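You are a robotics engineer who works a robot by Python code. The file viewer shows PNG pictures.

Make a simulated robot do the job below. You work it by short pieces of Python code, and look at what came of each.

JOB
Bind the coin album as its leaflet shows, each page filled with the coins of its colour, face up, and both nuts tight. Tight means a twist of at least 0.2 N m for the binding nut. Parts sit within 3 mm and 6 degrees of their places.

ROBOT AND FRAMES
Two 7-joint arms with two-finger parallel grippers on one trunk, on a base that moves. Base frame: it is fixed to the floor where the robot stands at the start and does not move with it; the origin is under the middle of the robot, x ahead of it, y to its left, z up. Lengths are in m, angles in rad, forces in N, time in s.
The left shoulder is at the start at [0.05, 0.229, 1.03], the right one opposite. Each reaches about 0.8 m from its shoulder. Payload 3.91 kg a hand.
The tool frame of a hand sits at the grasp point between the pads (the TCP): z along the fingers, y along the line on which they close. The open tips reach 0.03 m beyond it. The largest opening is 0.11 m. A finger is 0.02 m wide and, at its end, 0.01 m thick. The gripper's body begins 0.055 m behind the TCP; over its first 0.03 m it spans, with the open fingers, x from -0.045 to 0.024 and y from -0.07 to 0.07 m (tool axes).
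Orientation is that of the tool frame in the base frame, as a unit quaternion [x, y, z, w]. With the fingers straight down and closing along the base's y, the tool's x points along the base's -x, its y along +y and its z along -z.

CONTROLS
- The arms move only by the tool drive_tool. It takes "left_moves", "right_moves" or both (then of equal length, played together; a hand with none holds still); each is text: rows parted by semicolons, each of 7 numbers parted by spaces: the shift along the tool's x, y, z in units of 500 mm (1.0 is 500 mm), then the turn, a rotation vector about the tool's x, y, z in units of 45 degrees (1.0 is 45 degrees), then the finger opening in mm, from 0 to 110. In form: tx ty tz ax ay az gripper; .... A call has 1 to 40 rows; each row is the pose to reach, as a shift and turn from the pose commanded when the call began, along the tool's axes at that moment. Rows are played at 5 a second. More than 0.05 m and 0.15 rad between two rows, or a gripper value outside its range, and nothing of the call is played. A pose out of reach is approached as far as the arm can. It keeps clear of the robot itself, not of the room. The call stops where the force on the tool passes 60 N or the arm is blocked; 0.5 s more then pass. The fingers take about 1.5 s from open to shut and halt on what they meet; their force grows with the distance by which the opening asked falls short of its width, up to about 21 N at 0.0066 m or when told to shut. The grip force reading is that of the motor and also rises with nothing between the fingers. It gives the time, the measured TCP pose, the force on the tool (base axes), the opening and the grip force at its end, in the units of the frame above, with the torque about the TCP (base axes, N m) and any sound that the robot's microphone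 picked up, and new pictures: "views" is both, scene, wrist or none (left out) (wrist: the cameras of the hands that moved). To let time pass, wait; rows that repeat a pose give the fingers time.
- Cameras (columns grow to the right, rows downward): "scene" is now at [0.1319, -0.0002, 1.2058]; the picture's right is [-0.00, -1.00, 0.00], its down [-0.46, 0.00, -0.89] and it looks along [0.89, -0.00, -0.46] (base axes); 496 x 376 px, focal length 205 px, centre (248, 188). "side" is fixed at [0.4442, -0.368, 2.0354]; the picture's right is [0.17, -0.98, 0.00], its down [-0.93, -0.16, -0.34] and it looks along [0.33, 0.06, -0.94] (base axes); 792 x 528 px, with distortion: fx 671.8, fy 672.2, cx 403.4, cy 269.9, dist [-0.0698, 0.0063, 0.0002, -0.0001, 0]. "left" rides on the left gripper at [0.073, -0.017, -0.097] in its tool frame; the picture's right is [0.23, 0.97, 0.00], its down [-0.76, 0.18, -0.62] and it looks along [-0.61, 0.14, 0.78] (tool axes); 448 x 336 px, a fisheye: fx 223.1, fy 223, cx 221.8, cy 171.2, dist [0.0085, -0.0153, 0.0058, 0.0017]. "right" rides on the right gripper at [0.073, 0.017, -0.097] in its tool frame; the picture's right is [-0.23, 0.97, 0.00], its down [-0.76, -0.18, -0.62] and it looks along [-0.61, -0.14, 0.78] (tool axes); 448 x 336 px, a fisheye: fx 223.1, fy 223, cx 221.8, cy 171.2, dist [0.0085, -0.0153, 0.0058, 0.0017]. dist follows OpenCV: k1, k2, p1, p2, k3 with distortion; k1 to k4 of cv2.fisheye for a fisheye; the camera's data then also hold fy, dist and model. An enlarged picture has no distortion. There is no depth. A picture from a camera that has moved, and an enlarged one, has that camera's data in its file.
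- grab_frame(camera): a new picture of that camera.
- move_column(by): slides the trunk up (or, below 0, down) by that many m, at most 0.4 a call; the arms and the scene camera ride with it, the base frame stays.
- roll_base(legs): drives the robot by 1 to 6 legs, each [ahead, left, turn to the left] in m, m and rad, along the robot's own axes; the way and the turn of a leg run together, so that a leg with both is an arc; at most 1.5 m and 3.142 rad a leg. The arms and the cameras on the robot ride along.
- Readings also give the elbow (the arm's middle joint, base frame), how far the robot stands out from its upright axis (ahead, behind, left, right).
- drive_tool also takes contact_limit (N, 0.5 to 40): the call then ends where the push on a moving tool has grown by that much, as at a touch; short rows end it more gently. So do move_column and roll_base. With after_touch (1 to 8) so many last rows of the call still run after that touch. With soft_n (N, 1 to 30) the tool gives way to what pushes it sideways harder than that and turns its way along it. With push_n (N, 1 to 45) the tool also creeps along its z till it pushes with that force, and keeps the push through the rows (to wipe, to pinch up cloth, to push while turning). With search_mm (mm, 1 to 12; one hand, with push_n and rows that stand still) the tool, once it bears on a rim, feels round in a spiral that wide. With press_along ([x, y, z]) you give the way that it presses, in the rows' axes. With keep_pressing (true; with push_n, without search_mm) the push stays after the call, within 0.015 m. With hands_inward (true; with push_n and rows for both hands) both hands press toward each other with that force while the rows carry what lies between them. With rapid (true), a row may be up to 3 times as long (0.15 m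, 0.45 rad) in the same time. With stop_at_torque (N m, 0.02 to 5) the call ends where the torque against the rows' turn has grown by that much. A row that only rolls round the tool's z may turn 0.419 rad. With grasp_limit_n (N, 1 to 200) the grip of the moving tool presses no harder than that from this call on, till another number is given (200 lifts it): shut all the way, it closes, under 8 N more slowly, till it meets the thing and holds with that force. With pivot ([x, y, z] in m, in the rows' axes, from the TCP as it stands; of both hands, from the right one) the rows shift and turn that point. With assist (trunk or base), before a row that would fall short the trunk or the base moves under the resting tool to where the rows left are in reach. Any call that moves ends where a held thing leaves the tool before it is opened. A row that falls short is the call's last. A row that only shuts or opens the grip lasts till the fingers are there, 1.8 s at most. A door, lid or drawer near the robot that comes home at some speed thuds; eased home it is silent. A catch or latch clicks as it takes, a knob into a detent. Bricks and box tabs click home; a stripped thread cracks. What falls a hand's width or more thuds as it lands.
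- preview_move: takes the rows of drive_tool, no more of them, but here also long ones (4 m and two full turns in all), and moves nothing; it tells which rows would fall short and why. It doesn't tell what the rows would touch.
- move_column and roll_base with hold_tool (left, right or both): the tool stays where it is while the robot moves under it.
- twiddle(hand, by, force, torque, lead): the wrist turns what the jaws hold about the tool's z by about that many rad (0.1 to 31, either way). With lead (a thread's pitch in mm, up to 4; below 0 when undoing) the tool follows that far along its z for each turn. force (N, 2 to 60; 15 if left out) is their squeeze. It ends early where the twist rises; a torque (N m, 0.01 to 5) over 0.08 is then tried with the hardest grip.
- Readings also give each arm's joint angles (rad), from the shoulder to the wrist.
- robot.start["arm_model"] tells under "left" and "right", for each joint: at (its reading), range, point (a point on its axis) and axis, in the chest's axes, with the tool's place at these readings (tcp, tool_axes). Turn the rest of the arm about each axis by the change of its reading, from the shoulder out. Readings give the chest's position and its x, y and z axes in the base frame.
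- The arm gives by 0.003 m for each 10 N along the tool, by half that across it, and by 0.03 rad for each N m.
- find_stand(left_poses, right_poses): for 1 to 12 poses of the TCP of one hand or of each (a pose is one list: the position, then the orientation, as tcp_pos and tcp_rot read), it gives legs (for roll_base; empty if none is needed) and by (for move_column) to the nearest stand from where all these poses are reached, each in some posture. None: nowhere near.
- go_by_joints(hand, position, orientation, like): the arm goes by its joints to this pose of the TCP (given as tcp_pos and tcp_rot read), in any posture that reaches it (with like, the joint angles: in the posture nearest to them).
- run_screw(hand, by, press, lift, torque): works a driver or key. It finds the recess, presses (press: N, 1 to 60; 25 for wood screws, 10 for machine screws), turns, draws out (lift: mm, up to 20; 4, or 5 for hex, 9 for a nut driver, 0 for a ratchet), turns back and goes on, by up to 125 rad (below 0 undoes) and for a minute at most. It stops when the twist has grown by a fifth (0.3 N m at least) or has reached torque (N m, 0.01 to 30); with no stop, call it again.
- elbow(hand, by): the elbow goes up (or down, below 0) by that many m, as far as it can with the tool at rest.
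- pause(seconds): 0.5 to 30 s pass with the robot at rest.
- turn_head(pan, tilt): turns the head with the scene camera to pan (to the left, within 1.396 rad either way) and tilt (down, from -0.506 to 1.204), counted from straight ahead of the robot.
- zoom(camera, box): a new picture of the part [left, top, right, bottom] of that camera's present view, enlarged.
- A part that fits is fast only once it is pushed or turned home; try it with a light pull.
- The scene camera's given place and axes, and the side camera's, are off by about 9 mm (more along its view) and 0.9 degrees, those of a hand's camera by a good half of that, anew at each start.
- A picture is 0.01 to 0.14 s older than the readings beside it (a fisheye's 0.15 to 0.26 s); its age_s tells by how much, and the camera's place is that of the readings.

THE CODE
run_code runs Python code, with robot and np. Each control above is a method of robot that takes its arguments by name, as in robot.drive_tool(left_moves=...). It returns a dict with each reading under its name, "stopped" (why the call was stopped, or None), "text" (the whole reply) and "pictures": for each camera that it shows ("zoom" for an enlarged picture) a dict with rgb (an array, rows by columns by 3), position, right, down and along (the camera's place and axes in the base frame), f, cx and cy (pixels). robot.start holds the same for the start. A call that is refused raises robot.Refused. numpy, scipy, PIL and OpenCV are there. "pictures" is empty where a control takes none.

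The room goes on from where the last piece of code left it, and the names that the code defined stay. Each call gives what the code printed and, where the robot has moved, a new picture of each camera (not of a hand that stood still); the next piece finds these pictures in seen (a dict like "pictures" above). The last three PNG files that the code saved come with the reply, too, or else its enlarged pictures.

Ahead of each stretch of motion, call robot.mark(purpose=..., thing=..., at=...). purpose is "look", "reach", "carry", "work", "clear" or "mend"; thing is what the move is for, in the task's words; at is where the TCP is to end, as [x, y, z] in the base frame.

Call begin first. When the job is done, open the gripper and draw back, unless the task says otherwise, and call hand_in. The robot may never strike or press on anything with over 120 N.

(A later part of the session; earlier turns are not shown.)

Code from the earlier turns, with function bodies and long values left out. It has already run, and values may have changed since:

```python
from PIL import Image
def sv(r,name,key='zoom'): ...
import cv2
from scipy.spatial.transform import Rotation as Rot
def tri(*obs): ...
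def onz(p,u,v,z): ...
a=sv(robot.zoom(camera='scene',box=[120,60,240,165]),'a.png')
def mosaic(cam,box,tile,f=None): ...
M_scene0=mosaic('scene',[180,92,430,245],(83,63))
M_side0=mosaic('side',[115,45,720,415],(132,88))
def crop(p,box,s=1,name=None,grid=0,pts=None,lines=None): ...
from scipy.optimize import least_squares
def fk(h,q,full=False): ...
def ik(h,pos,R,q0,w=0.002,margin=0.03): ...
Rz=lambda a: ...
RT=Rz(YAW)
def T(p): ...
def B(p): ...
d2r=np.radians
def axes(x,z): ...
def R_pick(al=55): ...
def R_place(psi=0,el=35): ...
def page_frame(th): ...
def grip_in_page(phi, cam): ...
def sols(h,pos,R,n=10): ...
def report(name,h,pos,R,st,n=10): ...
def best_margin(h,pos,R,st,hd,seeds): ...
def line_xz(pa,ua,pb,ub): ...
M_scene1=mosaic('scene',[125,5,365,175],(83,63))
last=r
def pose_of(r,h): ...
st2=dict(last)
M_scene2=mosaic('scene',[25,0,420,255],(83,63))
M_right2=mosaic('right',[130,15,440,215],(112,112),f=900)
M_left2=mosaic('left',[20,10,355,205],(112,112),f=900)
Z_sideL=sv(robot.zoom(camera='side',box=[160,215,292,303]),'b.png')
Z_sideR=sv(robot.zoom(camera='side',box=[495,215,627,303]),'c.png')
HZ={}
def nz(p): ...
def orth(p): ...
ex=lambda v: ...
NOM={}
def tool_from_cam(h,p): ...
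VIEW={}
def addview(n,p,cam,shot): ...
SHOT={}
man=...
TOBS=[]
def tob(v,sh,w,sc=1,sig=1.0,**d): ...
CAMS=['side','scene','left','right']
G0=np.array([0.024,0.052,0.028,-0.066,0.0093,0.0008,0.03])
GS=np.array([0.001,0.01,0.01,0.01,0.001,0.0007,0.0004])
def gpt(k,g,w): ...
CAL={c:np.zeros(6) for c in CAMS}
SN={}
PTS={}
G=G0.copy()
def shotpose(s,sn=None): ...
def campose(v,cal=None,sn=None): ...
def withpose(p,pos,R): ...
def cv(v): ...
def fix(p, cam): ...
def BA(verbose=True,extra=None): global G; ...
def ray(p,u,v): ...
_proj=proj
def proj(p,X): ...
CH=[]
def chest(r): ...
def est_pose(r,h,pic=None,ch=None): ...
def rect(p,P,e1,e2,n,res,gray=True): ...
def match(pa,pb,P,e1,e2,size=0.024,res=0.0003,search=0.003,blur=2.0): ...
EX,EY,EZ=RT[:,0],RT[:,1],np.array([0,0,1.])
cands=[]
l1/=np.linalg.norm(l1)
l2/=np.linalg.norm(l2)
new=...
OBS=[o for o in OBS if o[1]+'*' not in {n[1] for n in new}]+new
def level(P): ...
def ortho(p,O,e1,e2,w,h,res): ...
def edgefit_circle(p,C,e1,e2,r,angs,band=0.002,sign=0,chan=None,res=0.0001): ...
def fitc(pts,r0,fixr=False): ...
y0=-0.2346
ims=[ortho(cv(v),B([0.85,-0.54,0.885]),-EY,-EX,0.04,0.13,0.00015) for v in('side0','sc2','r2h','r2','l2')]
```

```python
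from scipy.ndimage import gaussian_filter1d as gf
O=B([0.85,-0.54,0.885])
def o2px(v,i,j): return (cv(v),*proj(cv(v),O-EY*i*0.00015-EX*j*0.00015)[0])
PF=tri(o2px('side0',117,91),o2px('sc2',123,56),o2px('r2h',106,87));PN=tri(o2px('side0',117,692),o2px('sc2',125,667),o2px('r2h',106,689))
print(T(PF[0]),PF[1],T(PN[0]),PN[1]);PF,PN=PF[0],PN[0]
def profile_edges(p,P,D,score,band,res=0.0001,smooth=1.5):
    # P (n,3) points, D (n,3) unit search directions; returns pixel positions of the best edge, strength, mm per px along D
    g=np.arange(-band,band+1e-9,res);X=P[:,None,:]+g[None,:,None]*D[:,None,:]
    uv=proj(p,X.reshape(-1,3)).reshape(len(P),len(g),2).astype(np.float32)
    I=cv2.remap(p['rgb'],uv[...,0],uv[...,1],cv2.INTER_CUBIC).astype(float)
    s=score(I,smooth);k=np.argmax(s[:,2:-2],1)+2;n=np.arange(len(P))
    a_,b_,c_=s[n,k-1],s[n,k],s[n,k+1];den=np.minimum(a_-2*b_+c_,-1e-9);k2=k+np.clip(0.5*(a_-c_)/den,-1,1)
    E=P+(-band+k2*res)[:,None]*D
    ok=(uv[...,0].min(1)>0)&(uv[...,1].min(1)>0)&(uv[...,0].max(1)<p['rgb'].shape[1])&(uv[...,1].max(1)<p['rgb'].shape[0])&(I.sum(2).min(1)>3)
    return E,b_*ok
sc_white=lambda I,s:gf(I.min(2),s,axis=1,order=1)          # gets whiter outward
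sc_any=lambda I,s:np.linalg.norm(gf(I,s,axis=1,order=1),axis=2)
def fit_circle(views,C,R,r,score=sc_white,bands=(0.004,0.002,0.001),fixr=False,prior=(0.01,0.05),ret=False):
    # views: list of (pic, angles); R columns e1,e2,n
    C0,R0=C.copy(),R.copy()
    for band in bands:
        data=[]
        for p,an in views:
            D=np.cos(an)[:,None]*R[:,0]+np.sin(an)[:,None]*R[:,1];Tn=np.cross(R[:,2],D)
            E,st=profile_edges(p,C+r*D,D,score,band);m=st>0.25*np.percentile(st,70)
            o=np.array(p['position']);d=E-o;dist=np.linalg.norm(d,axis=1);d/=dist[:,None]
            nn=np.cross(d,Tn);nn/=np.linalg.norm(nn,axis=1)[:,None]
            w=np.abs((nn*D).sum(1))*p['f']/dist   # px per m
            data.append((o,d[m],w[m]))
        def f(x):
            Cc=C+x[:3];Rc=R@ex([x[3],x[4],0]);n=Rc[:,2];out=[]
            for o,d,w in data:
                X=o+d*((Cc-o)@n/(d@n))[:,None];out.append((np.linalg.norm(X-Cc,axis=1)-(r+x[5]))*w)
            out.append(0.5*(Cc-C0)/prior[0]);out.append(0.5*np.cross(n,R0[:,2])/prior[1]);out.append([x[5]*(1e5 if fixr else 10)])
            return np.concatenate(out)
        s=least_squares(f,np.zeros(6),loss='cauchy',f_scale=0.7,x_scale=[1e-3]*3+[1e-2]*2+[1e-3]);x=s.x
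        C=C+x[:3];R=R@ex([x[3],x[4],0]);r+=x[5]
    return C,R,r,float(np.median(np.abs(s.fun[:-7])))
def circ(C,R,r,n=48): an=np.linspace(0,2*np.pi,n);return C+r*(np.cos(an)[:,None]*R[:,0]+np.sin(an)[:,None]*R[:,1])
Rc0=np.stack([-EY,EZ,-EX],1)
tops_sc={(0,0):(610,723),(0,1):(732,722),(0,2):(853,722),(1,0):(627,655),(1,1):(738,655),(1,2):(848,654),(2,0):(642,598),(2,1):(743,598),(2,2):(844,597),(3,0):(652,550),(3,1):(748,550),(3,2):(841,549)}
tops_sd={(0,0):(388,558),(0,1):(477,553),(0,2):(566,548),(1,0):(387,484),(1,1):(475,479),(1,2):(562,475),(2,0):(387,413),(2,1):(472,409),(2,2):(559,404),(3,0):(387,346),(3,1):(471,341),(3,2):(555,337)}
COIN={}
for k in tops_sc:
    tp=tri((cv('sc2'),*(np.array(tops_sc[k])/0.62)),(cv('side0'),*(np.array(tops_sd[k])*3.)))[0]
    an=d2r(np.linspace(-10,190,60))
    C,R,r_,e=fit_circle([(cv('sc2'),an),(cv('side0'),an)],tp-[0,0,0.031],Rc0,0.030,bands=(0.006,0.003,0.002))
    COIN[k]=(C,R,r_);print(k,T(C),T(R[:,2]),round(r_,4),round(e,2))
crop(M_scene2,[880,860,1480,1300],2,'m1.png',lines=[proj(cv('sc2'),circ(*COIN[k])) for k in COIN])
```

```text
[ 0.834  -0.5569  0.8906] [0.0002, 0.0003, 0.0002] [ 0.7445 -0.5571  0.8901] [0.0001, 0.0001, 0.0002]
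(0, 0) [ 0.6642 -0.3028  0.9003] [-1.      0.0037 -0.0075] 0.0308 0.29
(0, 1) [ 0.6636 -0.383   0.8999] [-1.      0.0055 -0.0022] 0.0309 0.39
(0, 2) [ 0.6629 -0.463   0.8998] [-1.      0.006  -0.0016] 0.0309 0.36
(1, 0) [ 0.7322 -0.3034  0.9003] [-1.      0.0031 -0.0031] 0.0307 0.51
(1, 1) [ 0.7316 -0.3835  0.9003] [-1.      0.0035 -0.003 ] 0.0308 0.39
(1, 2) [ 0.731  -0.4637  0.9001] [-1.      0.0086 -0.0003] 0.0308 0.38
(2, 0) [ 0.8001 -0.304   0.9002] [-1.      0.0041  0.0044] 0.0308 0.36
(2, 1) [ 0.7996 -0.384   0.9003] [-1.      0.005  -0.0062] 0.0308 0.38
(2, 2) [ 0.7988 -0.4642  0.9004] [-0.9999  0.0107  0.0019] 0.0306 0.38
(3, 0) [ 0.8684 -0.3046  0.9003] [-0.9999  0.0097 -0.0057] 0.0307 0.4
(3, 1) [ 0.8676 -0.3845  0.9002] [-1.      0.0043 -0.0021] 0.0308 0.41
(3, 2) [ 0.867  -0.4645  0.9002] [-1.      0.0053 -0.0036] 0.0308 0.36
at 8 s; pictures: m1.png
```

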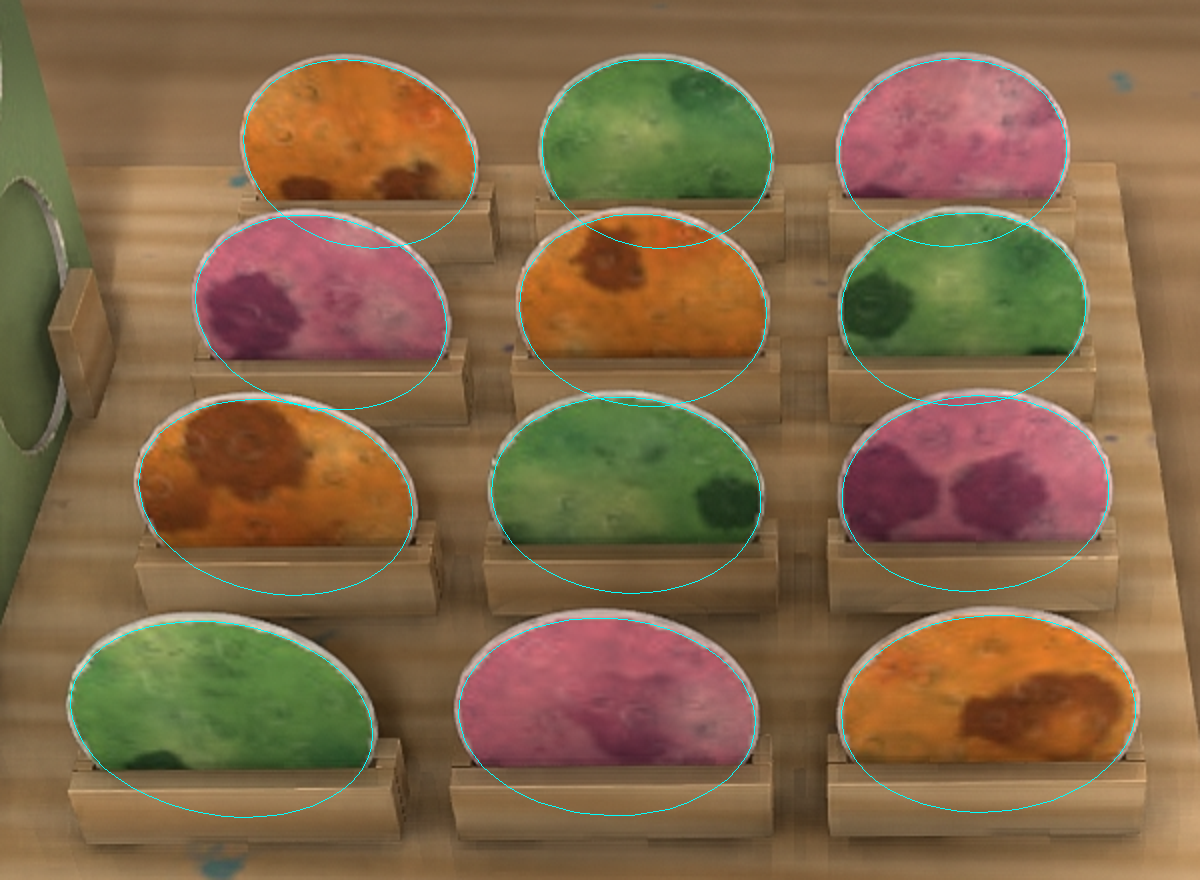

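```python
ZT=0.8598;ZTRAY=0.8687
TY=d2r(12.92);RTR=Rz(TY)      # tray axes
CHP,CHR=chest(st2)
def ikw(h,pos,R,q0,w=0.002,margin=0.03): return ik(h,CHR.T@(pos-CHP),CHR.T@R,np.array(q0),w,margin)
def elbow(h,q): return CHP+CHR@fk(h,q,True)[2][3]
# page frame: origin midway between the holes, in the mid-plane; axes u (to the free edge), v, n (face)
def rack_page(yface,th=0.0045,xh=0.6525,zc=0.9456):
    R=RTR@np.stack([[1,0,0],[0,0,1],[0,-1,0]],1).astype(float)
    return B([xh,yface,zc])-R[:,2]*th/2,R
BETA=60;PHI=25
def left_grip(vtop=0.077):
    b=d2r(BETA);R=axes([-np.sin(b),-np.cos(b),0],[np.cos(b),-np.sin(b),0])
    return np.array([0.104,vtop-0.023,0])-0.03*R[:,2],R
def right_grip(ufree=0.189,phi=None):
    R=grip_in_page(PHI if phi is None else phi,-1);return np.array([ufree-0.018,0,0])-0.03*R[:,2],R
def mul(A,Bq): return A[0]+A[1]@Bq[0],A[1]@Bq[1]
def inv(A): return -A[1].T@A[0],A[1].T
def album_page(th,z):
    v=PF-PN;v[2]=0;v/=np.linalg.norm(v);u0=np.cross(v,EZ);t=d2r(th);u=u0*np.cos(t)+EZ*np.sin(t)
    return np.r_[((PF+PN)/2)[:2],z],np.stack([u,v,np.cross(u,v)],1)
def interp(A,Bq,s): return A[0]+(Bq[0]-A[0])*s,A[1]@ex(Rot.from_matrix(A[1].T@Bq[1]).as_rotvec()*s)
def follow(h,q,poses,n=6):
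    worst=0;q=np.array(q,float)
    for A,Bq in zip(poses[:-1],poses[1:]):
        for s in np.linspace(0,1,n+1)[1:]:
            q,e=ikw(h,*interp(A,Bq,s),q,w=0.004);worst=max(worst,e)
    return q,worst
qL0=np.array(st2['left_joint angles']);qR0=np.array(st2['right_joint angles'])
pg=rack_page(-0.2346);GL=mul(pg,left_grip());GLup=(GL[0]+[0,0,0.12],GL[1])
qLg,e=follow('left',qL0,[SHOT['L2'],GL]);print('left grip',qLg,e,T(elbow('left',qLg)))
qLu,e=follow('left',qLg,[GL,GLup]);print('left up',qLu,e)
PR=mul(album_page(13,0.90),right_grip())
for seed in([0.7,0.6,-0.4,1.2,-1.2,1.2,-2.6],[1.0,1.0,-1.2,1.4,-0.3,1.0,-2.9],[1.0,1.0,-1.2,1.4,-0.3,1.0,2.9],[0.7,0.6,-0.4,1.2,1.8,-1.2,0.2]):
    q,e=ikw('right',*PR,seed);print('right place',q,e,T(elbow('right',q)))
print('right now',qR0)
for k in[(0,0),(3,0),(0,2),(3,2)]:
    Rp=RTR@R_pick();q,e=follow('right',qR0,[SHOT['R2'],(COIN[k][0]-0.026*Rp[:,2],Rp)]);print(k,q,e,T(elbow('right',q)))
    for sg in(1,-1):
        Rq=RT@R_place(30);P0=(COIN[k][0]-0.026*Rp[:,2],Rp);P1=(B([0.79,-0.66,0.88])-0.026*Rq[:,2],Rq)
        if sg==1: q2,e=follow('right',q,[P0,P1],12);print('   place',q2,e,T(elbow('right',q2)),np.degrees(Rot.from_matrix(Rp.T@Rq).as_rotvec()))
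```

```text
left grip [ 1.7088  0.5612 -1.591   1.6563 -1.8713  1.2971 -2.1849] 2.2872572029466083e-05 [ 0.4482 -0.0069  1.1747]
left up [ 1.8936  0.5041 -1.4805  1.5107 -1.6881  1.4778 -2.309 ] 7.430505058963849e-06
right place [ 0.2672  0.7991  0.1999  1.303  -1.1448  1.3369 -2.972 ] 2.4132695840593416e-05 [ 0.4057 -0.8596  0.9372]
right place [ 0.2666  0.8007  0.1982  1.3035 -1.1428  1.3352 -2.972 ] 0.00014488054166489537 [ 0.4055 -0.8599  0.9375]
right place [ 0.8489  1.344  -1.1786  1.3029 -0.0844  0.9742  2.7665] 1.1732346653564595e-05 [ 0.4145 -0.9321  1.0856]
right place [ 0.2563  0.8405  0.1511  1.3029  2.0573 -1.298   0.1496] 2.1517872652855455e-05 [ 0.4029 -0.8682  0.945 ]
right now [-0.251  2.431  0.773  1.443 -0.733  1.932 -2.649]
(0, 0) [-1.1219  2.5356  1.0771  2.2062 -2.046   1.0402 -1.2606] 0.1682699227665549 [ 0.5591 -0.7675  1.2442]
   place [-1.1219  1.8934  0.5971  1.9211 -2.8323  0.2349  1.3617] 0.1367288913276426 [ 0.4471 -0.9185  1.1703] [-27.0393  29.9976 153.3473]
(3, 0) [-1.1219  2.5356  0.9764  1.8156 -1.965   0.7916 -1.5977] 0.20197050048751258 [ 0.5595 -0.7683  1.2424]
   place [-1.1219  1.8934  0.597   1.921  -2.8323  0.2349  1.3618] 0.17204321506070694 [ 0.4471 -0.9185  1.1703] [-27.0393  29.9976 153.3473]
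(0, 2) [-1.1219  2.5356  0.9335  2.264  -2.1532  1.1662 -1.1553] 0.04162237212010894 [ 0.5596 -0.7687  1.2417]
   place [-1.1219  1.8933  0.5971  1.9211 -2.8323  0.2349  1.3616] 0.02119953597742175 [ 0.447  -0.9185  1.1703] [-27.0393  29.9976 153.3473]
(3, 2) [-1.1219  2.5356  0.845   1.7189 -1.9469  0.7958 -1.6586] 0.08279218349678007 [ 0.5598 -0.7696  1.2402]
   place [-1.1219  1.8934  0.597   1.921  -2.8323  0.2349  1.3617] 0.06471353662237149 [ 0.4471 -0.9185  1.1703] [-27.0393  29.9976 153.3473]
at 8 s; pictures: none, as the robot has not moved
```

```python
Rp=RTR@R_pick()
def show(n,h,q,e): print(n,np.round(q,2),'err %.4f'%e,'elbow',np.round(T(elbow(h,q)),2))
for seed in([1.3,0.6,-1.5,1.5,-1.7,1.1,-2.0],[1.3,0.6,-1.5,1.5,1.4,-1.1,1.1]):
  print('branch',seed)
  for k in[(0,0),(3,0),(3,2)]:
    P0=(COIN[k][0]-0.026*Rp[:,2],Rp);q,e=ikw('right',*P0,seed);show(k,'right',q,e)
    for psi in(30,):
        Rq=RT@R_place(psi);P1=(B([0.79,-0.66,0.88])-0.026*Rq[:,2],Rq)
        q2,e=follow('right',q,[P0,P1],12);show('   place%d'%psi,'right',q2,e)
    for cam in(-1,1):
        Rg=grip_in_page(25,cam);PRc=mul(album_page(13,0.90),(np.array([0.171,0,0])-0.03*Rg[:,2],Rg))
        q3,e=follow('right',q2,[P1,PRc],12);show('   page cam%d from place'%cam,'right',q3,e)
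        q4,e=follow('right',q3,[PRc,P0],12);show('      back to pick %d deg'%np.degrees(Rot.from_matrix(PRc[1].T@Rp).magnitude()),'right',q4,e)
```

```text
branch [1.3, 0.6, -1.5, 1.5, -1.7, 1.1, -2.0]
(0, 0) [ 1.5   0.06 -1.69  1.69 -2.24  1.62 -1.29] err 0.0000 elbow [ 0.6  -0.59  1.11]
   place30 [ 0.73  1.33 -1.06  1.92 -2.3   0.43  0.54] err 0.0001 elbow [ 0.41 -0.93  1.08]
   page cam-1 from place [ 1.68  1.31 -2.25  1.3  -2.83 -1.   -0.62] err 0.0002 elbow [ 0.44 -0.93  1.14]
      back to pick 77 deg [ 1.91 -0.08 -2.09  1.69 -1.89  1.23 -1.08] err 0.0199 elbow [ 0.57 -0.56  1.23]
   page cam1 from place [ 0.52  1.29 -0.73  1.3  -0.28  0.99 -0.25] err 0.0001 elbow [ 0.41 -0.93  1.06]
      back to pick 144 deg [ 0.49 -0.37 -0.7   1.69 -0.46 -1.89  0.74] err 0.0001 elbow [ 0.41 -0.5   0.89]
(3, 0) [ 1.52 -0.07 -1.72  0.83 -2.09  1.18 -1.9 ] err 0.0000 elbow [ 0.59 -0.56  1.12]
   place30 [ 0.78  1.34 -1.12  1.92 -2.31  0.42  0.57] err 0.0001 elbow [ 0.41 -0.93  1.08]
   page cam-1 from place [ 1.68  1.31 -2.25  1.3  -2.83 -1.   -0.62] err 0.0002 elbow [ 0.44 -0.93  1.14]
      back to pick 77 deg [ 1.72 -0.15 -2.21  0.83 -1.61  0.96 -1.83] err 0.0126 elbow [ 0.58 -0.53  1.17]
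   page cam1 from place [ 0.58  1.3  -0.81  1.3  -0.25  0.99 -0.28] err 0.0002 elbow [ 0.41 -0.93  1.06]
      back to pick 144 deg [ 1.14 -0.19 -0.81  0.83  0.19 -1.42  0.9 ] err 0.0001 elbow [ 0.55 -0.53  1.02]
(3, 2) [ 1.5   0.47 -1.65  1.39 -2.2   1.21 -1.88] err 0.0000 elbow [ 0.59 -0.72  1.12]
   place30 [ 0.75  1.34 -1.09  1.92 -2.3   0.43  0.55] err 0.0001 elbow [ 0.41 -0.93  1.08]
   page cam-1 from place [ 1.68  1.31 -2.25  1.3  -2.83 -1.   -0.62] err 0.0002 elbow [ 0.44 -0.93  1.14]
      back to pick 77 deg [ 1.87  0.33 -2.26  1.39 -1.84  0.87 -1.69] err 0.0387 elbow [ 0.59 -0.68  1.21]
   page cam1 from place [ 0.55  1.29 -0.77  1.3  -0.27  0.99 -0.26] err 0.0002 elbow [ 0.41 -0.93  1.06]
      back to pick 144 deg [ 0.99  0.31 -0.83  1.39  0.41 -1.54  0.86] err 0.0001 elbow [ 0.56 -0.68  0.98]
branch [1.3, 0.6, -1.5, 1.5, 1.4, -1.1, 1.1]
(0, 0) [ 1.49  0.06 -1.68  1.69  0.88 -1.64  1.84] err 0.0000 elbow [ 0.6  -0.6   1.11]
   place30 [ 0.1   0.68  0.06  1.92  0.89 -1.02  2.97] err 0.0002 elbow [ 0.37 -0.84  0.9 ]
   page cam-1 from place [ 0.28  0.75  0.26  1.3   1.92 -1.39  0.19] err 0.0001 elbow [ 0.41 -0.85  0.93]
      back to pick 77 deg [ 0.85 -0.07 -1.06  1.69  0.14 -1.97  1.24] err 0.0000 elbow [ 0.52 -0.57  0.94]
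   page cam1 from place [ 0.81  0.26  1.07  1.02  0.83 -1.98  2.97] err 0.0540 elbow [ 0.52 -0.71  0.94]
      back to pick 144 deg [ 2.94  2.54  2.49  2.48 -0.2  -1.16  1.02] err 0.3888 elbow [ 0.28 -0.82  0.88]
(3, 0) [ 1.51 -0.07 -1.7   0.83  1.04 -1.19  1.24] err 0.0000 elbow [ 0.59 -0.56  1.12]
   place30 [ 0.1   0.68  0.06  1.92  0.89 -1.02  2.97] err 0.0003 elbow [ 0.37 -0.84  0.9 ]
   page cam-1 from place [ 0.28  0.75  0.26  1.3   1.92 -1.39  0.19] err 0.0001 elbow [ 0.41 -0.85  0.93]
      back to pick 77 deg [ 1.18 -0.16 -0.92  0.83  0.3  -1.4   0.95] err 0.0001 elbow [ 0.56 -0.54  1.03]
   page cam1 from place [ 0.81  0.26  1.07  1.02  0.83 -1.98  2.97] err 0.0540 elbow [ 0.52 -0.71  0.94]
      back to pick 144 deg [ 1.66 -0.37  2.54  0.53  0.99  0.69  2.97] err 0.1665 elbow [ 0.56 -0.5   1.15]
(3, 2) [ 1.49  0.47 -1.64  1.39  0.93 -1.22  1.26] err 0.0000 elbow [ 0.59 -0.72  1.11]
   place30 [ 0.1   0.68  0.06  1.92  0.89 -1.02  2.97] err 0.0003 elbow [ 0.37 -0.84  0.9 ]
   page cam-1 from place [ 0.28  0.75  0.26  1.3   1.92 -1.39  0.19] err 0.0001 elbow [ 0.41 -0.85  0.93]
      back to pick 77 deg [ 0.98  0.3  -0.81  1.39  0.39 -1.54  0.85] err 0.0000 elbow [ 0.56 -0.68  0.98]
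   page cam1 from place [ 0.81  0.26  1.07  1.02  0.83 -1.98  2.97] err 0.0540 elbow [ 0.52 -0.71  0.94]
      back to pick 144 deg [ 1.85 -0.37  2.54  0.93  0.92  0.63  2.97] err 0.1380 elbow [ 0.55 -0.5   1.2 ]
at 8 s; pictures: none, as the robot has not moved
```

```python
def right_grip(ufree=0.189,phi=None):
    R=grip_in_page(PHI if phi is None else phi,1);return np.array([ufree-0.018,0,0])-0.03*R[:,2],R
def handover_page(c,gam,rho,kap):
    R0=np.stack([[1,0,0],[0,0,1],[0,-1,0]],1).astype(float)
    R=RT@Rz(d2r(gam))@R0@ex([-d2r(kap),0,0])@ex([0,0,d2r(rho)])
    return B(c)-R@np.array([0.089,0,0]),R
PR=mul(album_page(13,0.90),right_grip());qRp,e=ikw('right',*PR,[0.6,1.1,-0.7,1.3,-0.4,1.0,-0.25]);show('page place','right',qRp,e)
for c,gam,rho,kap in[((0.68,-0.45,1.10),-80,25,0),((0.68,-0.45,1.10),-80,25,25),((0.70,-0.42,1.09),-90,15,20),((0.70,-0.42,1.09),-70,15,20),((0.70,-0.45,1.09),-90,25,40),((0.70,-0.45,1.09),-90,0,30)]:
    pgH=handover_page(c,gam,rho,kap);HL=mul(pgH,left_grip());HR=mul(pgH,right_grip())
    print(c,gam,rho,kap,'n',T(pgH[1][:,2]),'zL',T(HL[1][:,2]),'zR',T(HR[1][:,2]))
    q,e=follow('left',qLu,[GLup,HL],8);show('  L','left',q,e)
    q,e=follow('right',qRp,[PR,HR],8);show('  R','right',q,e);print('   wrist R',T(HR[0]-0.19*HR[1][:,2]),'wrist L',T(HL[0]-0.19*HL[1][:,2]))
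pv=robot.preview_move(left_moves='0 0 0.1 0 0 0 110');print(pv)
```

```text
page place [ 0.49  1.27 -0.68  1.3  -0.31  1.   -0.24] err 0.0000 elbow [ 0.41 -0.93  1.05]
(0.68, -0.45, 1.1) -80 25 0 n [-0.9848 -0.1736  0.    ] zL [ 0.1422 -0.8067 -0.5736] zR [-0.1736  0.9848  0.    ]
  L [ 1.57  0.4  -1.1   1.86 -1.57  1.06 -2.97] err 0.0908 elbow [ 0.48 -0.05  1.15]
  R [ 0.82  0.95 -0.5   1.62 -0.57  1.24 -1.13] err 0.0000 elbow [ 0.48 -0.87  1.02]
   wrist R [ 0.7311 -0.7398  1.1347] wrist L [ 0.6471 -0.2634  1.2815]
(0.68, -0.45, 1.1) -80 25 25 n [-0.8925 -0.1574  0.4226] zL [-0.0965 -0.8488 -0.5198] zR [-0.1736  0.9848  0.    ]
  L [ 1.24  0.05 -0.51  1.51 -1.57  1.65 -2.97] err 0.0812 elbow [ 0.5  -0.14  1.05]
  R [ 0.89  0.94 -0.59  1.56 -0.55  1.24 -0.74] err 0.0000 elbow [ 0.49 -0.86  1.03]
   wrist R [ 0.7455 -0.7373  1.1314] wrist L [ 0.7226 -0.2501  1.2645]
(0.7, -0.42, 1.09) -90 15 20 n [-0.9397 -0.      0.342 ] zL [-0.2418 -0.7071 -0.6645] zR [0.0594 0.9848 0.1632]
  L [ 1.29 -0.05 -0.43  1.46 -1.57  1.95 -2.97] err 0.1449 elbow [ 0.51 -0.17  1.07]
  R [ 0.61  0.98 -0.5   1.79 -0.46  0.84 -0.99] err 0.0000 elbow [ 0.45 -0.88  1.  ]
   wrist R [ 0.6942 -0.7159  1.074 ] wrist L [ 0.7724 -0.2649  1.2888]
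(0.7, -0.42, 1.09) -70 15 20 n [-0.883  -0.3214  0.342 ] zL [ 0.0146 -0.7472 -0.6645] zR [-0.281   0.9457  0.1632]
  L [ 1.36  0.15 -0.69  1.48 -1.57  1.61 -2.97] err 0.0706 elbow [ 0.5  -0.11  1.09]
  R [ 0.91  0.71 -0.61  1.29 -0.5   1.39 -0.96] err 0.0000 elbow [ 0.52 -0.81  1.  ]
   wrist R [ 0.7957 -0.7     1.074 ] wrist L [ 0.715  -0.2495  1.2888]
(0.7, -0.45, 1.09) -90 25 40 n [-0.766  -0.      0.6428] zL [-0.3687 -0.8192 -0.4394] zR [-0.  1.  0.]
  L [ 1.21 -0.15 -0.28  1.21 -1.57  1.91 -2.97] err 0.1139 elbow [ 0.51 -0.2   1.05]
  R [ 0.82  1.04 -0.61  1.66 -0.53  1.03 -0.53] err 0.0000 elbow [ 0.47 -0.89  1.04]
   wrist R [ 0.7223 -0.7443  1.1165] wrist L [ 0.8166 -0.2606  1.229 ]
(0.7, -0.45, 1.09) -90 0 30 n [-0.866 -0.     0.5  ] zL [-0.433 -0.5   -0.75 ] zR [0.2113 0.9063 0.366 ]
  L [ 1.41 -0.13 -0.6   1.19 -1.47  1.98 -2.97] err 0.1533 elbow [ 0.52 -0.2   1.11]
  R [ 0.27  0.98 -0.32  1.88 -0.16  0.73 -1.18] err 0.0001 elbow [ 0.4  -0.89  0.97]
   wrist R [ 0.6535 -0.7314  1.0095] wrist L [ 0.8223 -0.355   1.3018]
{'stopped': None, 'text': 'every row is in reach', 'every row is in reach': '', 'pictures': {}}
at 8 s; pictures: scene, side
```

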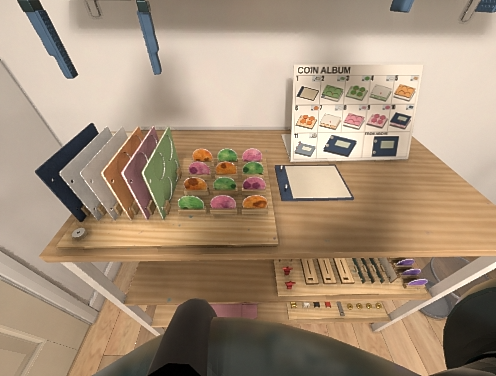

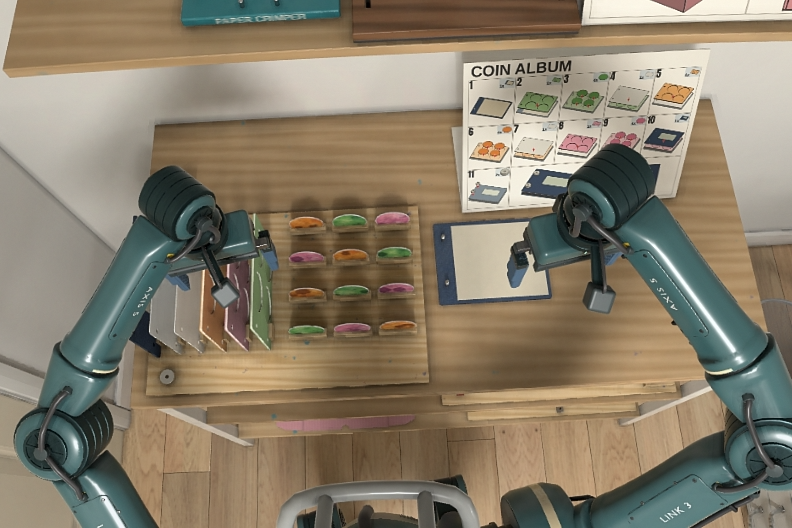

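```python
def left_grip(vtop=0.077):
    b=d2r(BETA);R=axes([np.sin(b),np.cos(b),0],[np.cos(b),-np.sin(b),0])
    return np.array([0.104,vtop-0.023,0])-0.03*R[:,2],R
GL=mul(pg,left_grip());GLup=(GL[0]+[0,0,0.12],GL[1])
qLg,e=ikw('left',*GL,[1.6,0.6,-1.5,1.65,-1.85,1.3,0.95]);show('left grip','left',qLg,e)
qLu,e=follow('left',qLg,[GL,GLup]);show('left up','left',qLu,e)
for c,gam,rho,kap in[((0.68,-0.45,1.10),-80,25,0),((0.68,-0.45,1.10),-80,25,25),((0.67,-0.45,1.09),-85,20,20),((0.67,-0.46,1.08),-90,25,30),((0.66,-0.45,1.09),-90,25,45)]:
    pgH=handover_page(c,gam,rho,kap);HL=mul(pgH,left_grip());HR=mul(pgH,right_grip())
    print(c,gam,rho,kap,'n',T(pgH[1][:,2]),'zL',T(HL[1][:,2]),'zR',T(HR[1][:,2]))
    q,e=follow('left',qLu,[GLup,HL],8);show('  L','left',q,e)
    q,e=follow('right',qRp,[PR,HR],8);show('  R','right',q,e);print('   wrist R',T(HR[0]-0.19*HR[1][:,2]),'wrist L',T(HL[0]-0.19*HL[1][:,2]))
    print('   corners',[np.round(T(pgH[0]+pgH[1]@np.array([u,v,0])),3) for u in(-0.011,0.189) for v in(-0.077,0.077)])
# the other sheets in the rack
for n,sc_,sd_ in[('green',(463,669),(756,305)),('pink',(393,669),(597,314)),('orange',(322,670),(437,323)),('s2',(247,670),(265,332)),('s1',(175,671),(105,340)),('cover',(102,666),None)]:
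    sd=(sd_[0]/1.1+180,sd_[1]/1.1+1400) if sd_ else (45*3,572*3)
    X,e=tri((cv('sc2'),*(np.array(sc_)/0.62)),(cv('side0'),*sd));print(n,T(X),e,X@RTR)
```

```text
left grip [ 1.66  0.56 -1.52  1.66 -1.91  1.34  0.94] err 0.0000 elbow [ 0.45 -0.01  1.16]
left up [ 1.85  0.5  -1.41  1.51 -1.73  1.52  0.83] err 0.0000 elbow [ 0.45 -0.02  1.22]
(0.68, -0.45, 1.1) -80 25 0 n [-0.9848 -0.1736  0.    ] zL [ 0.1422 -0.8067 -0.5736] zR [-0.1736  0.9848  0.    ]
  L [ 1.53  0.36 -1.05  1.54 -1.26  1.19 -0.39] err 0.0000 elbow [ 0.48 -0.06  1.14]
  R [ 0.82  0.95 -0.5   1.62 -0.57  1.24 -1.13] err 0.0000 elbow [ 0.48 -0.87  1.02]
   wrist R [ 0.7311 -0.7398  1.1347] wrist L [ 0.6471 -0.2634  1.2815]
   corners [array([ 0.67 , -0.393,  0.988]), array([ 0.659, -0.329,  1.128]), array([ 0.701, -0.571,  1.072]), array([ 0.69 , -0.507,  1.212])]
(0.68, -0.45, 1.1) -80 25 25 n [-0.8925 -0.1574  0.4226] zL [-0.0965 -0.8488 -0.5198] zR [-0.1736  0.9848  0.    ]
  L [ 1.5   0.21 -0.97  1.16 -1.07  1.42 -0.34] err 0.0000 elbow [ 0.5  -0.1   1.13]
  R [ 0.89  0.94 -0.59  1.56 -0.55  1.24 -0.74] err 0.0000 elbow [ 0.49 -0.86  1.03]
   wrist R [ 0.7455 -0.7373  1.1314] wrist L [ 0.7226 -0.2501  1.2645]
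   corners [array([ 0.623, -0.401,  0.998]), array([ 0.67 , -0.327,  1.125]), array([ 0.69 , -0.573,  1.075]), array([ 0.737, -0.499,  1.202])]
(0.67, -0.45, 1.09) -85 20 20 n [-0.9361 -0.0819  0.342 ] zL [-0.1522 -0.7823 -0.604 ] zR [-0.0571  0.995   0.0819]
  L [ 1.55  0.16 -1.01  1.13 -1.09  1.5  -0.44] err 0.0000 elbow [ 0.51 -0.11  1.14]
  R [ 0.65  1.06 -0.49  1.76 -0.44  1.03 -0.94] err 0.0000 elbow [ 0.45 -0.89  1.02]
   wrist R [ 0.6988 -0.7448  1.0983] wrist L [ 0.7221 -0.2719  1.2754]
   corners [array([ 0.628, -0.386,  0.99 ]), array([ 0.673, -0.329,  1.126]), array([ 0.667, -0.571,  1.054]), array([ 0.712, -0.514,  1.19 ])]
(0.67, -0.46, 1.08) -90 25 30 n [-0.866 -0.     0.5  ] zL [-0.2868 -0.8192 -0.4967] zR [-0.  1.  0.]
  L [ 1.5   0.07 -0.97  0.91 -1.    1.6  -0.5 ] err 0.0001 elbow [ 0.51 -0.14  1.13]
  R [ 0.67  1.14 -0.52  1.8  -0.46  0.98 -0.74] err 0.0000 elbow [ 0.44 -0.91  1.04]
   wrist R [ 0.6873 -0.7543  1.11  ] wrist L [ 0.7607 -0.2706  1.2372]
   corners [array([ 0.614, -0.402,  0.983]), array([ 0.684, -0.337,  1.104]), array([ 0.656, -0.583,  1.056]), array([ 0.726, -0.518,  1.177])]
(0.66, -0.45, 1.09) -90 25 45 n [-0.7071 -0.      0.7071] zL [-0.4056 -0.8192 -0.4056] zR [-0.  1.  0.]
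  L [ 1.51 -0.01 -0.95  0.68 -0.92  1.75 -0.41] err 0.0001 elbow [ 0.52 -0.16  1.13]
  R [ 0.72  1.15 -0.58  1.83 -0.45  0.94 -0.48] err 0.0000 elbow [ 0.44 -0.91  1.05]
   wrist R [ 0.6845 -0.7443  1.1145] wrist L [ 0.7883 -0.2606  1.2183]
   corners [array([ 0.581, -0.392,  1.011]), array([ 0.679, -0.327,  1.109]), array([ 0.641, -0.573,  1.071]), array([ 0.739, -0.508,  1.169])]
green [ 0.6524 -0.2345  0.9911] [0.0002, 0.0002] [ 0.6543 -0.2291  0.9911]
pink [ 0.6524 -0.1949  0.9917] [0.0002, 0.0002] [ 0.654  -0.1894  0.9917]
orange [ 0.6525 -0.1547  0.9914] [0.0003, 0.0003] [ 0.6538 -0.1492  0.9914]
s2 [ 0.653  -0.1119  0.9915] [0.0001, 0.0001] [ 0.6539 -0.1065  0.9915]
s1 [ 0.6533 -0.0716  0.9912] [0.0002, 0.0002] [ 0.6539 -0.0661  0.9912]
cover [ 0.6521 -0.0352  0.9966] [0.0002, 0.0002] [ 0.6524 -0.0297  0.9966]
at 8 s; pictures: none, as the robot has not moved
```

```python
CMD={'left':SHOT['L2'],'right':SHOT['R2']};OPEN={'left':110.,'right':110.};LOG=[]
pgH=handover_page((0.67,-0.45,1.09),-85,22,20)
def back(P,d): return P[0]-d*P[1][:,2],P[1]
def up(P,d): return P[0]+np.array([0,0,d]),P[1]
def ang(A,Bq): return Rot.from_matrix(A.T@Bq).magnitude()
def plan(h,wps,start=None,win=2.4,n=None):
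    # wps: (pose, opening or None, speed m/s [, turn rad/s]); returns rows of (pose, opening)
    P=start or CMD[h];g=OPEN[h];K=[(0.,P,g)]
    for w in wps:
        v=w[2];om=w[3] if len(w)>3 else 0.68;g2=g if w[1] is None else w[1]
        dt=max(np.linalg.norm(w[0][0]-P[0])/v,ang(P[1],w[0][1])/om,abs(g2-g)/70,1e-3)
        K.append((K[-1][0]+dt,w[0],g2));P,g=w[0],g2
    ts=np.array([k[0] for k in K]);W=0.2*win;Tt=ts[-1]+W
    def at(t):
        t=min(max(t,0),ts[-1]);i=min(np.searchsorted(ts,t,side='right')-1,len(ts)-2);s=(t-ts[i])/(ts[i+1]-ts[i])
        return interp(K[i][1],K[i+1][1],s),K[i][2]+(K[i+1][2]-K[i][2])*s
    N=n or int(np.ceil(Tt/0.2));rows=[]
    for i in range(1,N+1):
        t=Tt*i/N;S_=[at(t-x) for x in np.linspace(0,W,7)]
        rows.append(((np.mean([s[0][0] for s in S_],0),Rot.from_matrix([s[0][1] for s in S_]).mean().as_matrix()),float(np.mean([s[1] for s in S_]))))
    return rows
def hold(rows,k,g=None): return rows+[(rows[-1][0],rows[-1][1] if g is None else g)]*k
def text(h,rows):
    C=CMD[h];out=[];prev=np.zeros(3)
    for P,g in rows:
        t=C[1].T@(P[0]-C[0])/0.5;rv=Rot.from_matrix(C[1].T@P[1]).as_rotvec();m=np.linalg.norm(rv)
        if m>2 and np.linalg.norm(rv*(1-2*np.pi/m)-prev)<np.linalg.norm(rv-prev): rv=rv*(1-2*np.pi/m)
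        prev=rv;out.append(' '.join('%.6f'%x for x in(*t,*(rv/(np.pi/4))))+' %.2f'%min(110,max(0,g)))
    return '; '.join(out)
def preview(**rows): return robot.preview_move(**{h+'_moves':text(h,r) for h,r in rows.items()})['text']
def note_state(r,hs):
    global last
    last=r;CH.append(chest(r))
    for h in hs:
        M=est_pose(r,h,r['pictures'].get(h));C=CMD[h]
        d=T(M[0]-C[0])*1000;a_=T(Rot.from_matrix(M[1]@C[1].T).as_rotvec())*1000
        LOG.append((h,C,M,r[h+'_joint angles']))
        print(f"{h}: at {np.round(T(M[0]),4)} off mm {np.round(d,1)} mrad {np.round(a_,1)} F {np.round(T(r[h+'_wrist_force']),1)} w {r[h+'_gripper_width']} grip {r[h+'_grip_force']} q {np.round(r[h+'_joint angles'],2)} elbow {np.round(T(r[h+'_elbow']),2)}")
    snd=[l for l in r['text'].split('\n') if 'sound' in l.lower() or 'hear' in l.lower() or 'micro' in l.lower()]
    print('t',r['t'],'stopped',r['stopped'],'chest',r['chest position'],snd)
def drive(left=None,right=None,views='wrist',**kw):
    R_={h:r for h,r in(('left',left),('right',right)) if r};n=max(len(r) for r in R_.values())
    R_={h:hold(r,n-len(r)) for h,r in R_.items()}
    r=robot.drive_tool(**{h+'_moves':text(h,x) for h,x in R_.items()},views=views,**kw)
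    for h,x in R_.items(): CMD[h],OPEN[h]=x[-1]
    note_state(r,R_)
    if r['stopped']: 
        print(r['text'])
        for h in R_: CMD[h]=est_pose(r,h,r['pictures'].get(h))
    return r
def mark(purpose,thing,P): robot.mark(purpose=purpose,thing=thing,at=[round(float(v),4) for v in P[0]])
def fkw(h,q): p,R=fk(h,q);return CHP+CHR@p,CHR@R
def jline(h,q0,q1,n=8): return [fkw(h,np.array(q0)+(np.array(q1)-q0)*s) for s in np.linspace(0,1,n+1)[1:]]
HR=mul(pgH,right_grip());HRw=back(HR,0.06)
qHw,e=ikw('right',*HRw,[0.7,1.1,-0.6,1.76,-0.44,1.0,-0.9]);show('wait','right',qHw,e)
for s in np.linspace(0,1,7):
    q=qR0+(qHw-qR0)*s;p,R=fkw('right',q);print(np.round(T(p+0.03*R[:,2]),3),np.round(T(p-0.19*R[:,2]),3),np.round(T(p+R@[0.082,0.02,-0.109]),3),np.round(T(elbow('right',q)),3))
GLpre=back(GL,0.06);qLp,e=ikw('left',*GLpre,qLg);show('Lpre','left',qLp,e)
JL=jline('left',qL0,qLp,6)
for p,R in JL: print(np.round(T(p+0.03*R[:,2]),3),np.round(T(p+R@[0.082,-0.02,-0.109]),3))
rowsL=plan('left',[(P,110-86*min(1,(i+1)/4),0.2) for i,P in enumerate(JL[:-1])]+[(GLpre,24,0.2),(GL,24,0.07)])
print(len(rowsL),preview(left=rowsL))
```

```text
wait [ 0.66  1.18 -0.5   1.65 -0.33  1.19 -1.01] err 0.0000 elbow [ 0.43 -0.91  1.05]
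[ 0.623 -0.665  1.271] [ 0.622 -0.666  1.491] [ 0.538 -0.661  1.41 ] [ 0.399 -0.827  1.371]
[ 0.629 -0.717  1.249] [ 0.621 -0.777  1.46 ] [ 0.549 -0.717  1.39 ] [ 0.37  -0.881  1.332]
[ 0.638 -0.746  1.215] [ 0.62  -0.863  1.4  ] [ 0.571 -0.765  1.362] [ 0.352 -0.922  1.278]
[ 0.651 -0.748  1.177] [ 0.629 -0.913  1.32 ] [ 0.605 -0.799  1.324] [ 0.35  -0.947  1.215]
[ 0.669 -0.72   1.143] [ 0.65  -0.919  1.234] [ 0.65  -0.81   1.277] [ 0.363 -0.954  1.151]
[ 0.685 -0.664  1.121] [ 0.679 -0.881  1.158] [ 0.701 -0.787  1.226] [ 0.392 -0.942  1.093]
[ 0.691 -0.585  1.116] [ 0.707 -0.804  1.105] [ 0.748 -0.723  1.179] [ 0.432 -0.913  1.048]
Lpre [ 1.75  0.6  -1.46  1.75 -1.82  1.45  0.97] err 0.0000 elbow [0.44 0.   1.19]
[ 0.688 -0.234  1.163] [ 0.627 -0.306  1.296]
[ 0.702 -0.229  1.137] [ 0.669 -0.318  1.269]
[ 0.714 -0.225  1.113] [ 0.708 -0.311  1.251]
[ 0.722 -0.224  1.09 ] [ 0.735 -0.287  1.24 ]
[ 0.726 -0.227  1.07 ] [ 0.742 -0.251  1.23 ]
[ 0.727 -0.233  1.052] [ 0.728 -0.213  1.213]
29 every row is in reach
at 8 s; pictures: scene, side
```

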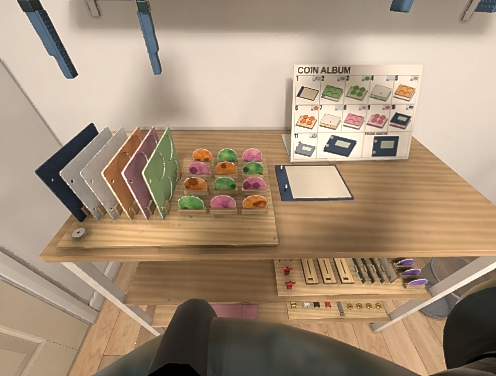

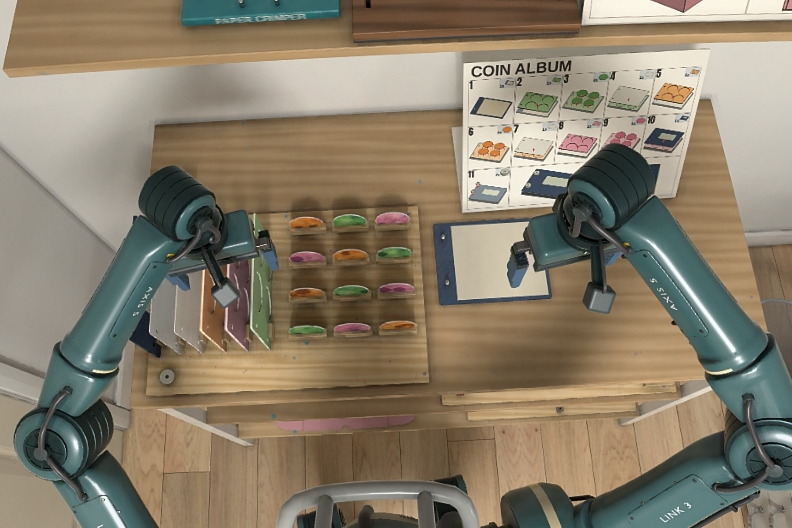

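```python
def quat(R): return [float(v) for v in Rot.from_matrix(R).as_quat()]
mark('reach','green page (hand-over)',HRw)
r=robot.go_by_joints(hand='right',position=[float(v) for v in HRw[0]],orientation=quat(HRw[1]),like=[float(v) for v in qHw])
CMD['right']=HRw;note_state(r,['right'])
mark('reach','green page',GL)
r=drive(left=rowsL)
sv(robot.zoom(camera='left',box=[142,70,302,230]),'m1.png');
```

```text
right: at [ 0.6929 -0.6149  1.1152] off mm [-0.4 -0.4  0.7] mrad [ 4.6 -0.  -3.1] F [ 0.7 -0.2  0.7] w 0.1099 grip 0.0 q [ 1.45  1.34 -1.55  1.65  0.06  1.15 -1.34] elbow [ 0.43 -0.93  1.13]
t 12.3 stopped None chest [0.2956, -0.3786, 1.1423] []
left: at [ 0.7418 -0.2335  1.025 ] off mm [ 0.3 -0.4 -0.6] mrad [-0.5  1.1 -1.1] F [ 0.  -0.3  0.2] w 0.0247 grip 0.0 q [ 1.98  0.51 -1.97  1.66 -1.68  1.04  1.02] elbow [ 0.44 -0.02  1.25]
t 18.3 stopped None chest [0.2954, -0.3785, 1.1426] []
at 18 s; pictures: scene, right, left, side, m1.png
```

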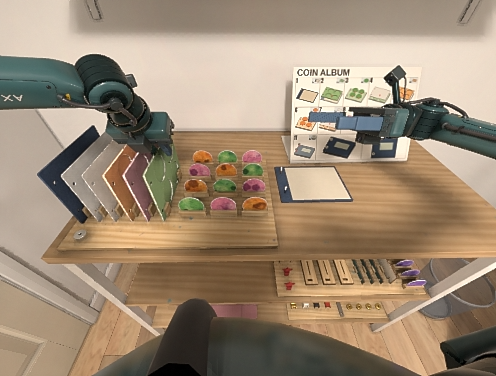

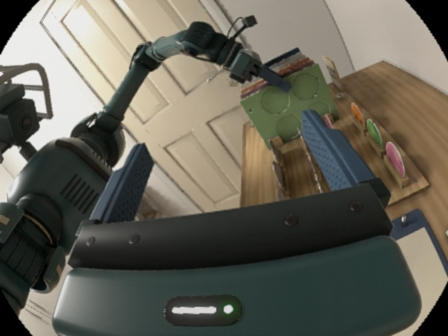

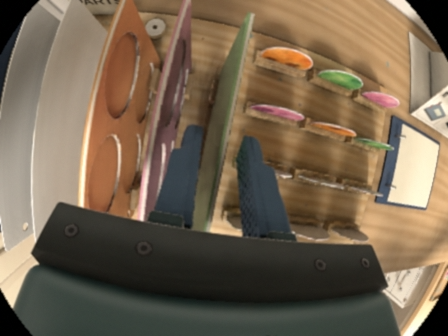

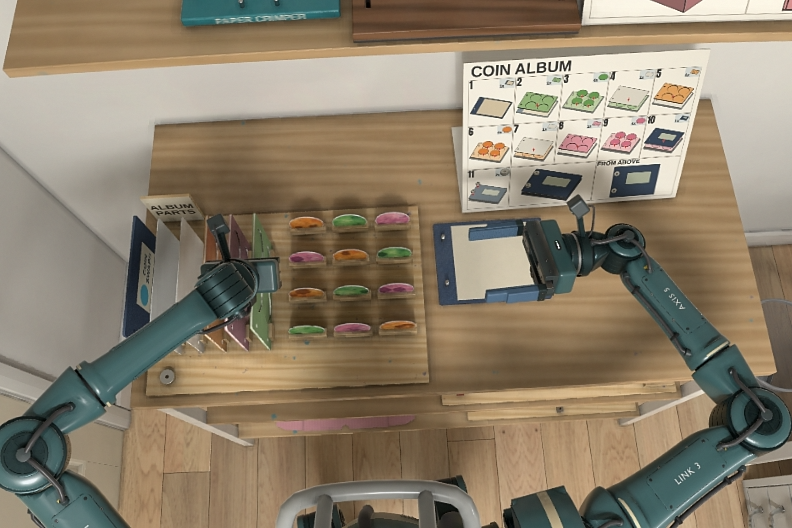

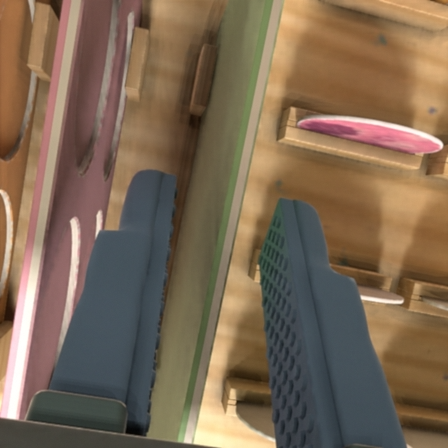

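```python
SLOT=dict(green=-0.2269,pink=-0.187,orange=-0.147,s2=-0.1062,s1=-0.066,cover=-0.0275)  # mid-planes, tray axes
INRACK=set(SLOT)
def boxdist(X,lo,hi): return np.linalg.norm(np.maximum(np.maximum(np.array(lo)-X,X-np.array(hi)),0),axis=-1)
def page_pts(P,u0=-0.011,u1=0.189,v=0.077):
    e=[(u,s*v,0) for u in np.linspace(u0,u1,11) for s in(-1,1)]+[(u,w,0) for u in(u0,u1) for w in np.linspace(-v,v,9)]
    return P[0]+np.array(e)@P[1].T
def clearance(X,skip=()):
    Xt=X@RTR;d={k:boxdist(Xt,[0.637,y-0.0025,0],[0.848,y+0.0025,1.033 if k=='cover' else 1.023]).min() for k,y in SLOT.items() if k in INRACK and k not in skip}
    d['coins']=boxdist(Xt,[0.655,-0.495,0],[0.88,-0.262,0.933]).min()
    Xq=T(X);d['leaflet']=np.where(Xq[:,1]<-0.58,(0.891+(Xq[:,2]-0.865)*0.576-Xq[:,0])*0.866,1).min()
    d['table']=Xq[:,2].min()-ZT
    return d
def check_page(rows,grip,skip=()):
    out={}
    for P,g in rows:
        for k,v in clearance(page_pts(mul(P,inv(grip))),skip).items(): out[k]=min(out.get(k,9),round(float(v),3))
    return out
LG=left_grip();HL=mul(pgH,LG)
U1=up(CMD['left'],0.09);U2=(U1[0]+B([-0.01,-0.05,0.03]),interp(U1,HL,0.12)[1])
rows=plan('left',[(up(CMD['left'],0.045),0,0.1),(U1,0,0.16),(U2,0,0.2),(HL,0,0.2,0.6)]);rows=[(P,0) for P,g in rows]
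print(len(rows),check_page(rows,LG,['green']),preview(left=rows))
mark('reach','green page',GL)
r=drive(left=[(CMD['left'],0)],views='none')
if r['left_gripper_width']>0.001 and not r['stopped']:
    mark('carry','green page',HL)
    rr=[(CMD['right'],110-84*min(1,(i+1)/10)) for i in range(len(rows))]
    r=drive(left=rows,right=rr);INRACK.discard('green')
```

```text
19 {'pink': 0.037, 'orange': 0.077, 's2': 0.118, 's1': 0.158, 'cover': 0.197, 'coins': 0.028, 'leaflet': 1.0, 'table': 0.014} every row is in reach
left: at [ 0.7421 -0.2347  1.025 ] off mm [ 0.6 -1.6 -0.6] mrad [-1.6  0.4 -1.5] F [-1.1  0.3  0.4] w 0.0035 grip 21.0 q [ 1.98  0.51 -1.97  1.66 -1.68  1.04  1.02] elbow [ 0.44 -0.02  1.25]
t 19.1 stopped None chest [0.2953, -0.3786, 1.1426] []
left: at [ 0.6933 -0.4177  1.1599] off mm [0.6 0.3 0.3] mrad [ 1.4 -2.3 -1. ] F [-0.3 -0.5 -1.4] w 0.0035 grip 20.7 q [ 1.67  0.25 -1.29  1.16 -0.82  1.33 -0.54] elbow [ 0.49 -0.09  1.18]
right: at [ 0.6936 -0.6142  1.1143] off mm [ 0.3  0.3 -0.1] mrad [ 2.8  1.3 -1.1] F [0.7 0.7 0.3] w 0.0256 grip 0.0 q [ 1.45  1.34 -1.55  1.65  0.06  1.15 -1.34] elbow [ 0.43 -0.93  1.14]
t 23.2 stopped None chest [0.2959, -0.3764, 1.1417] []
at 23 s; pictures: scene, right, left, side
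```

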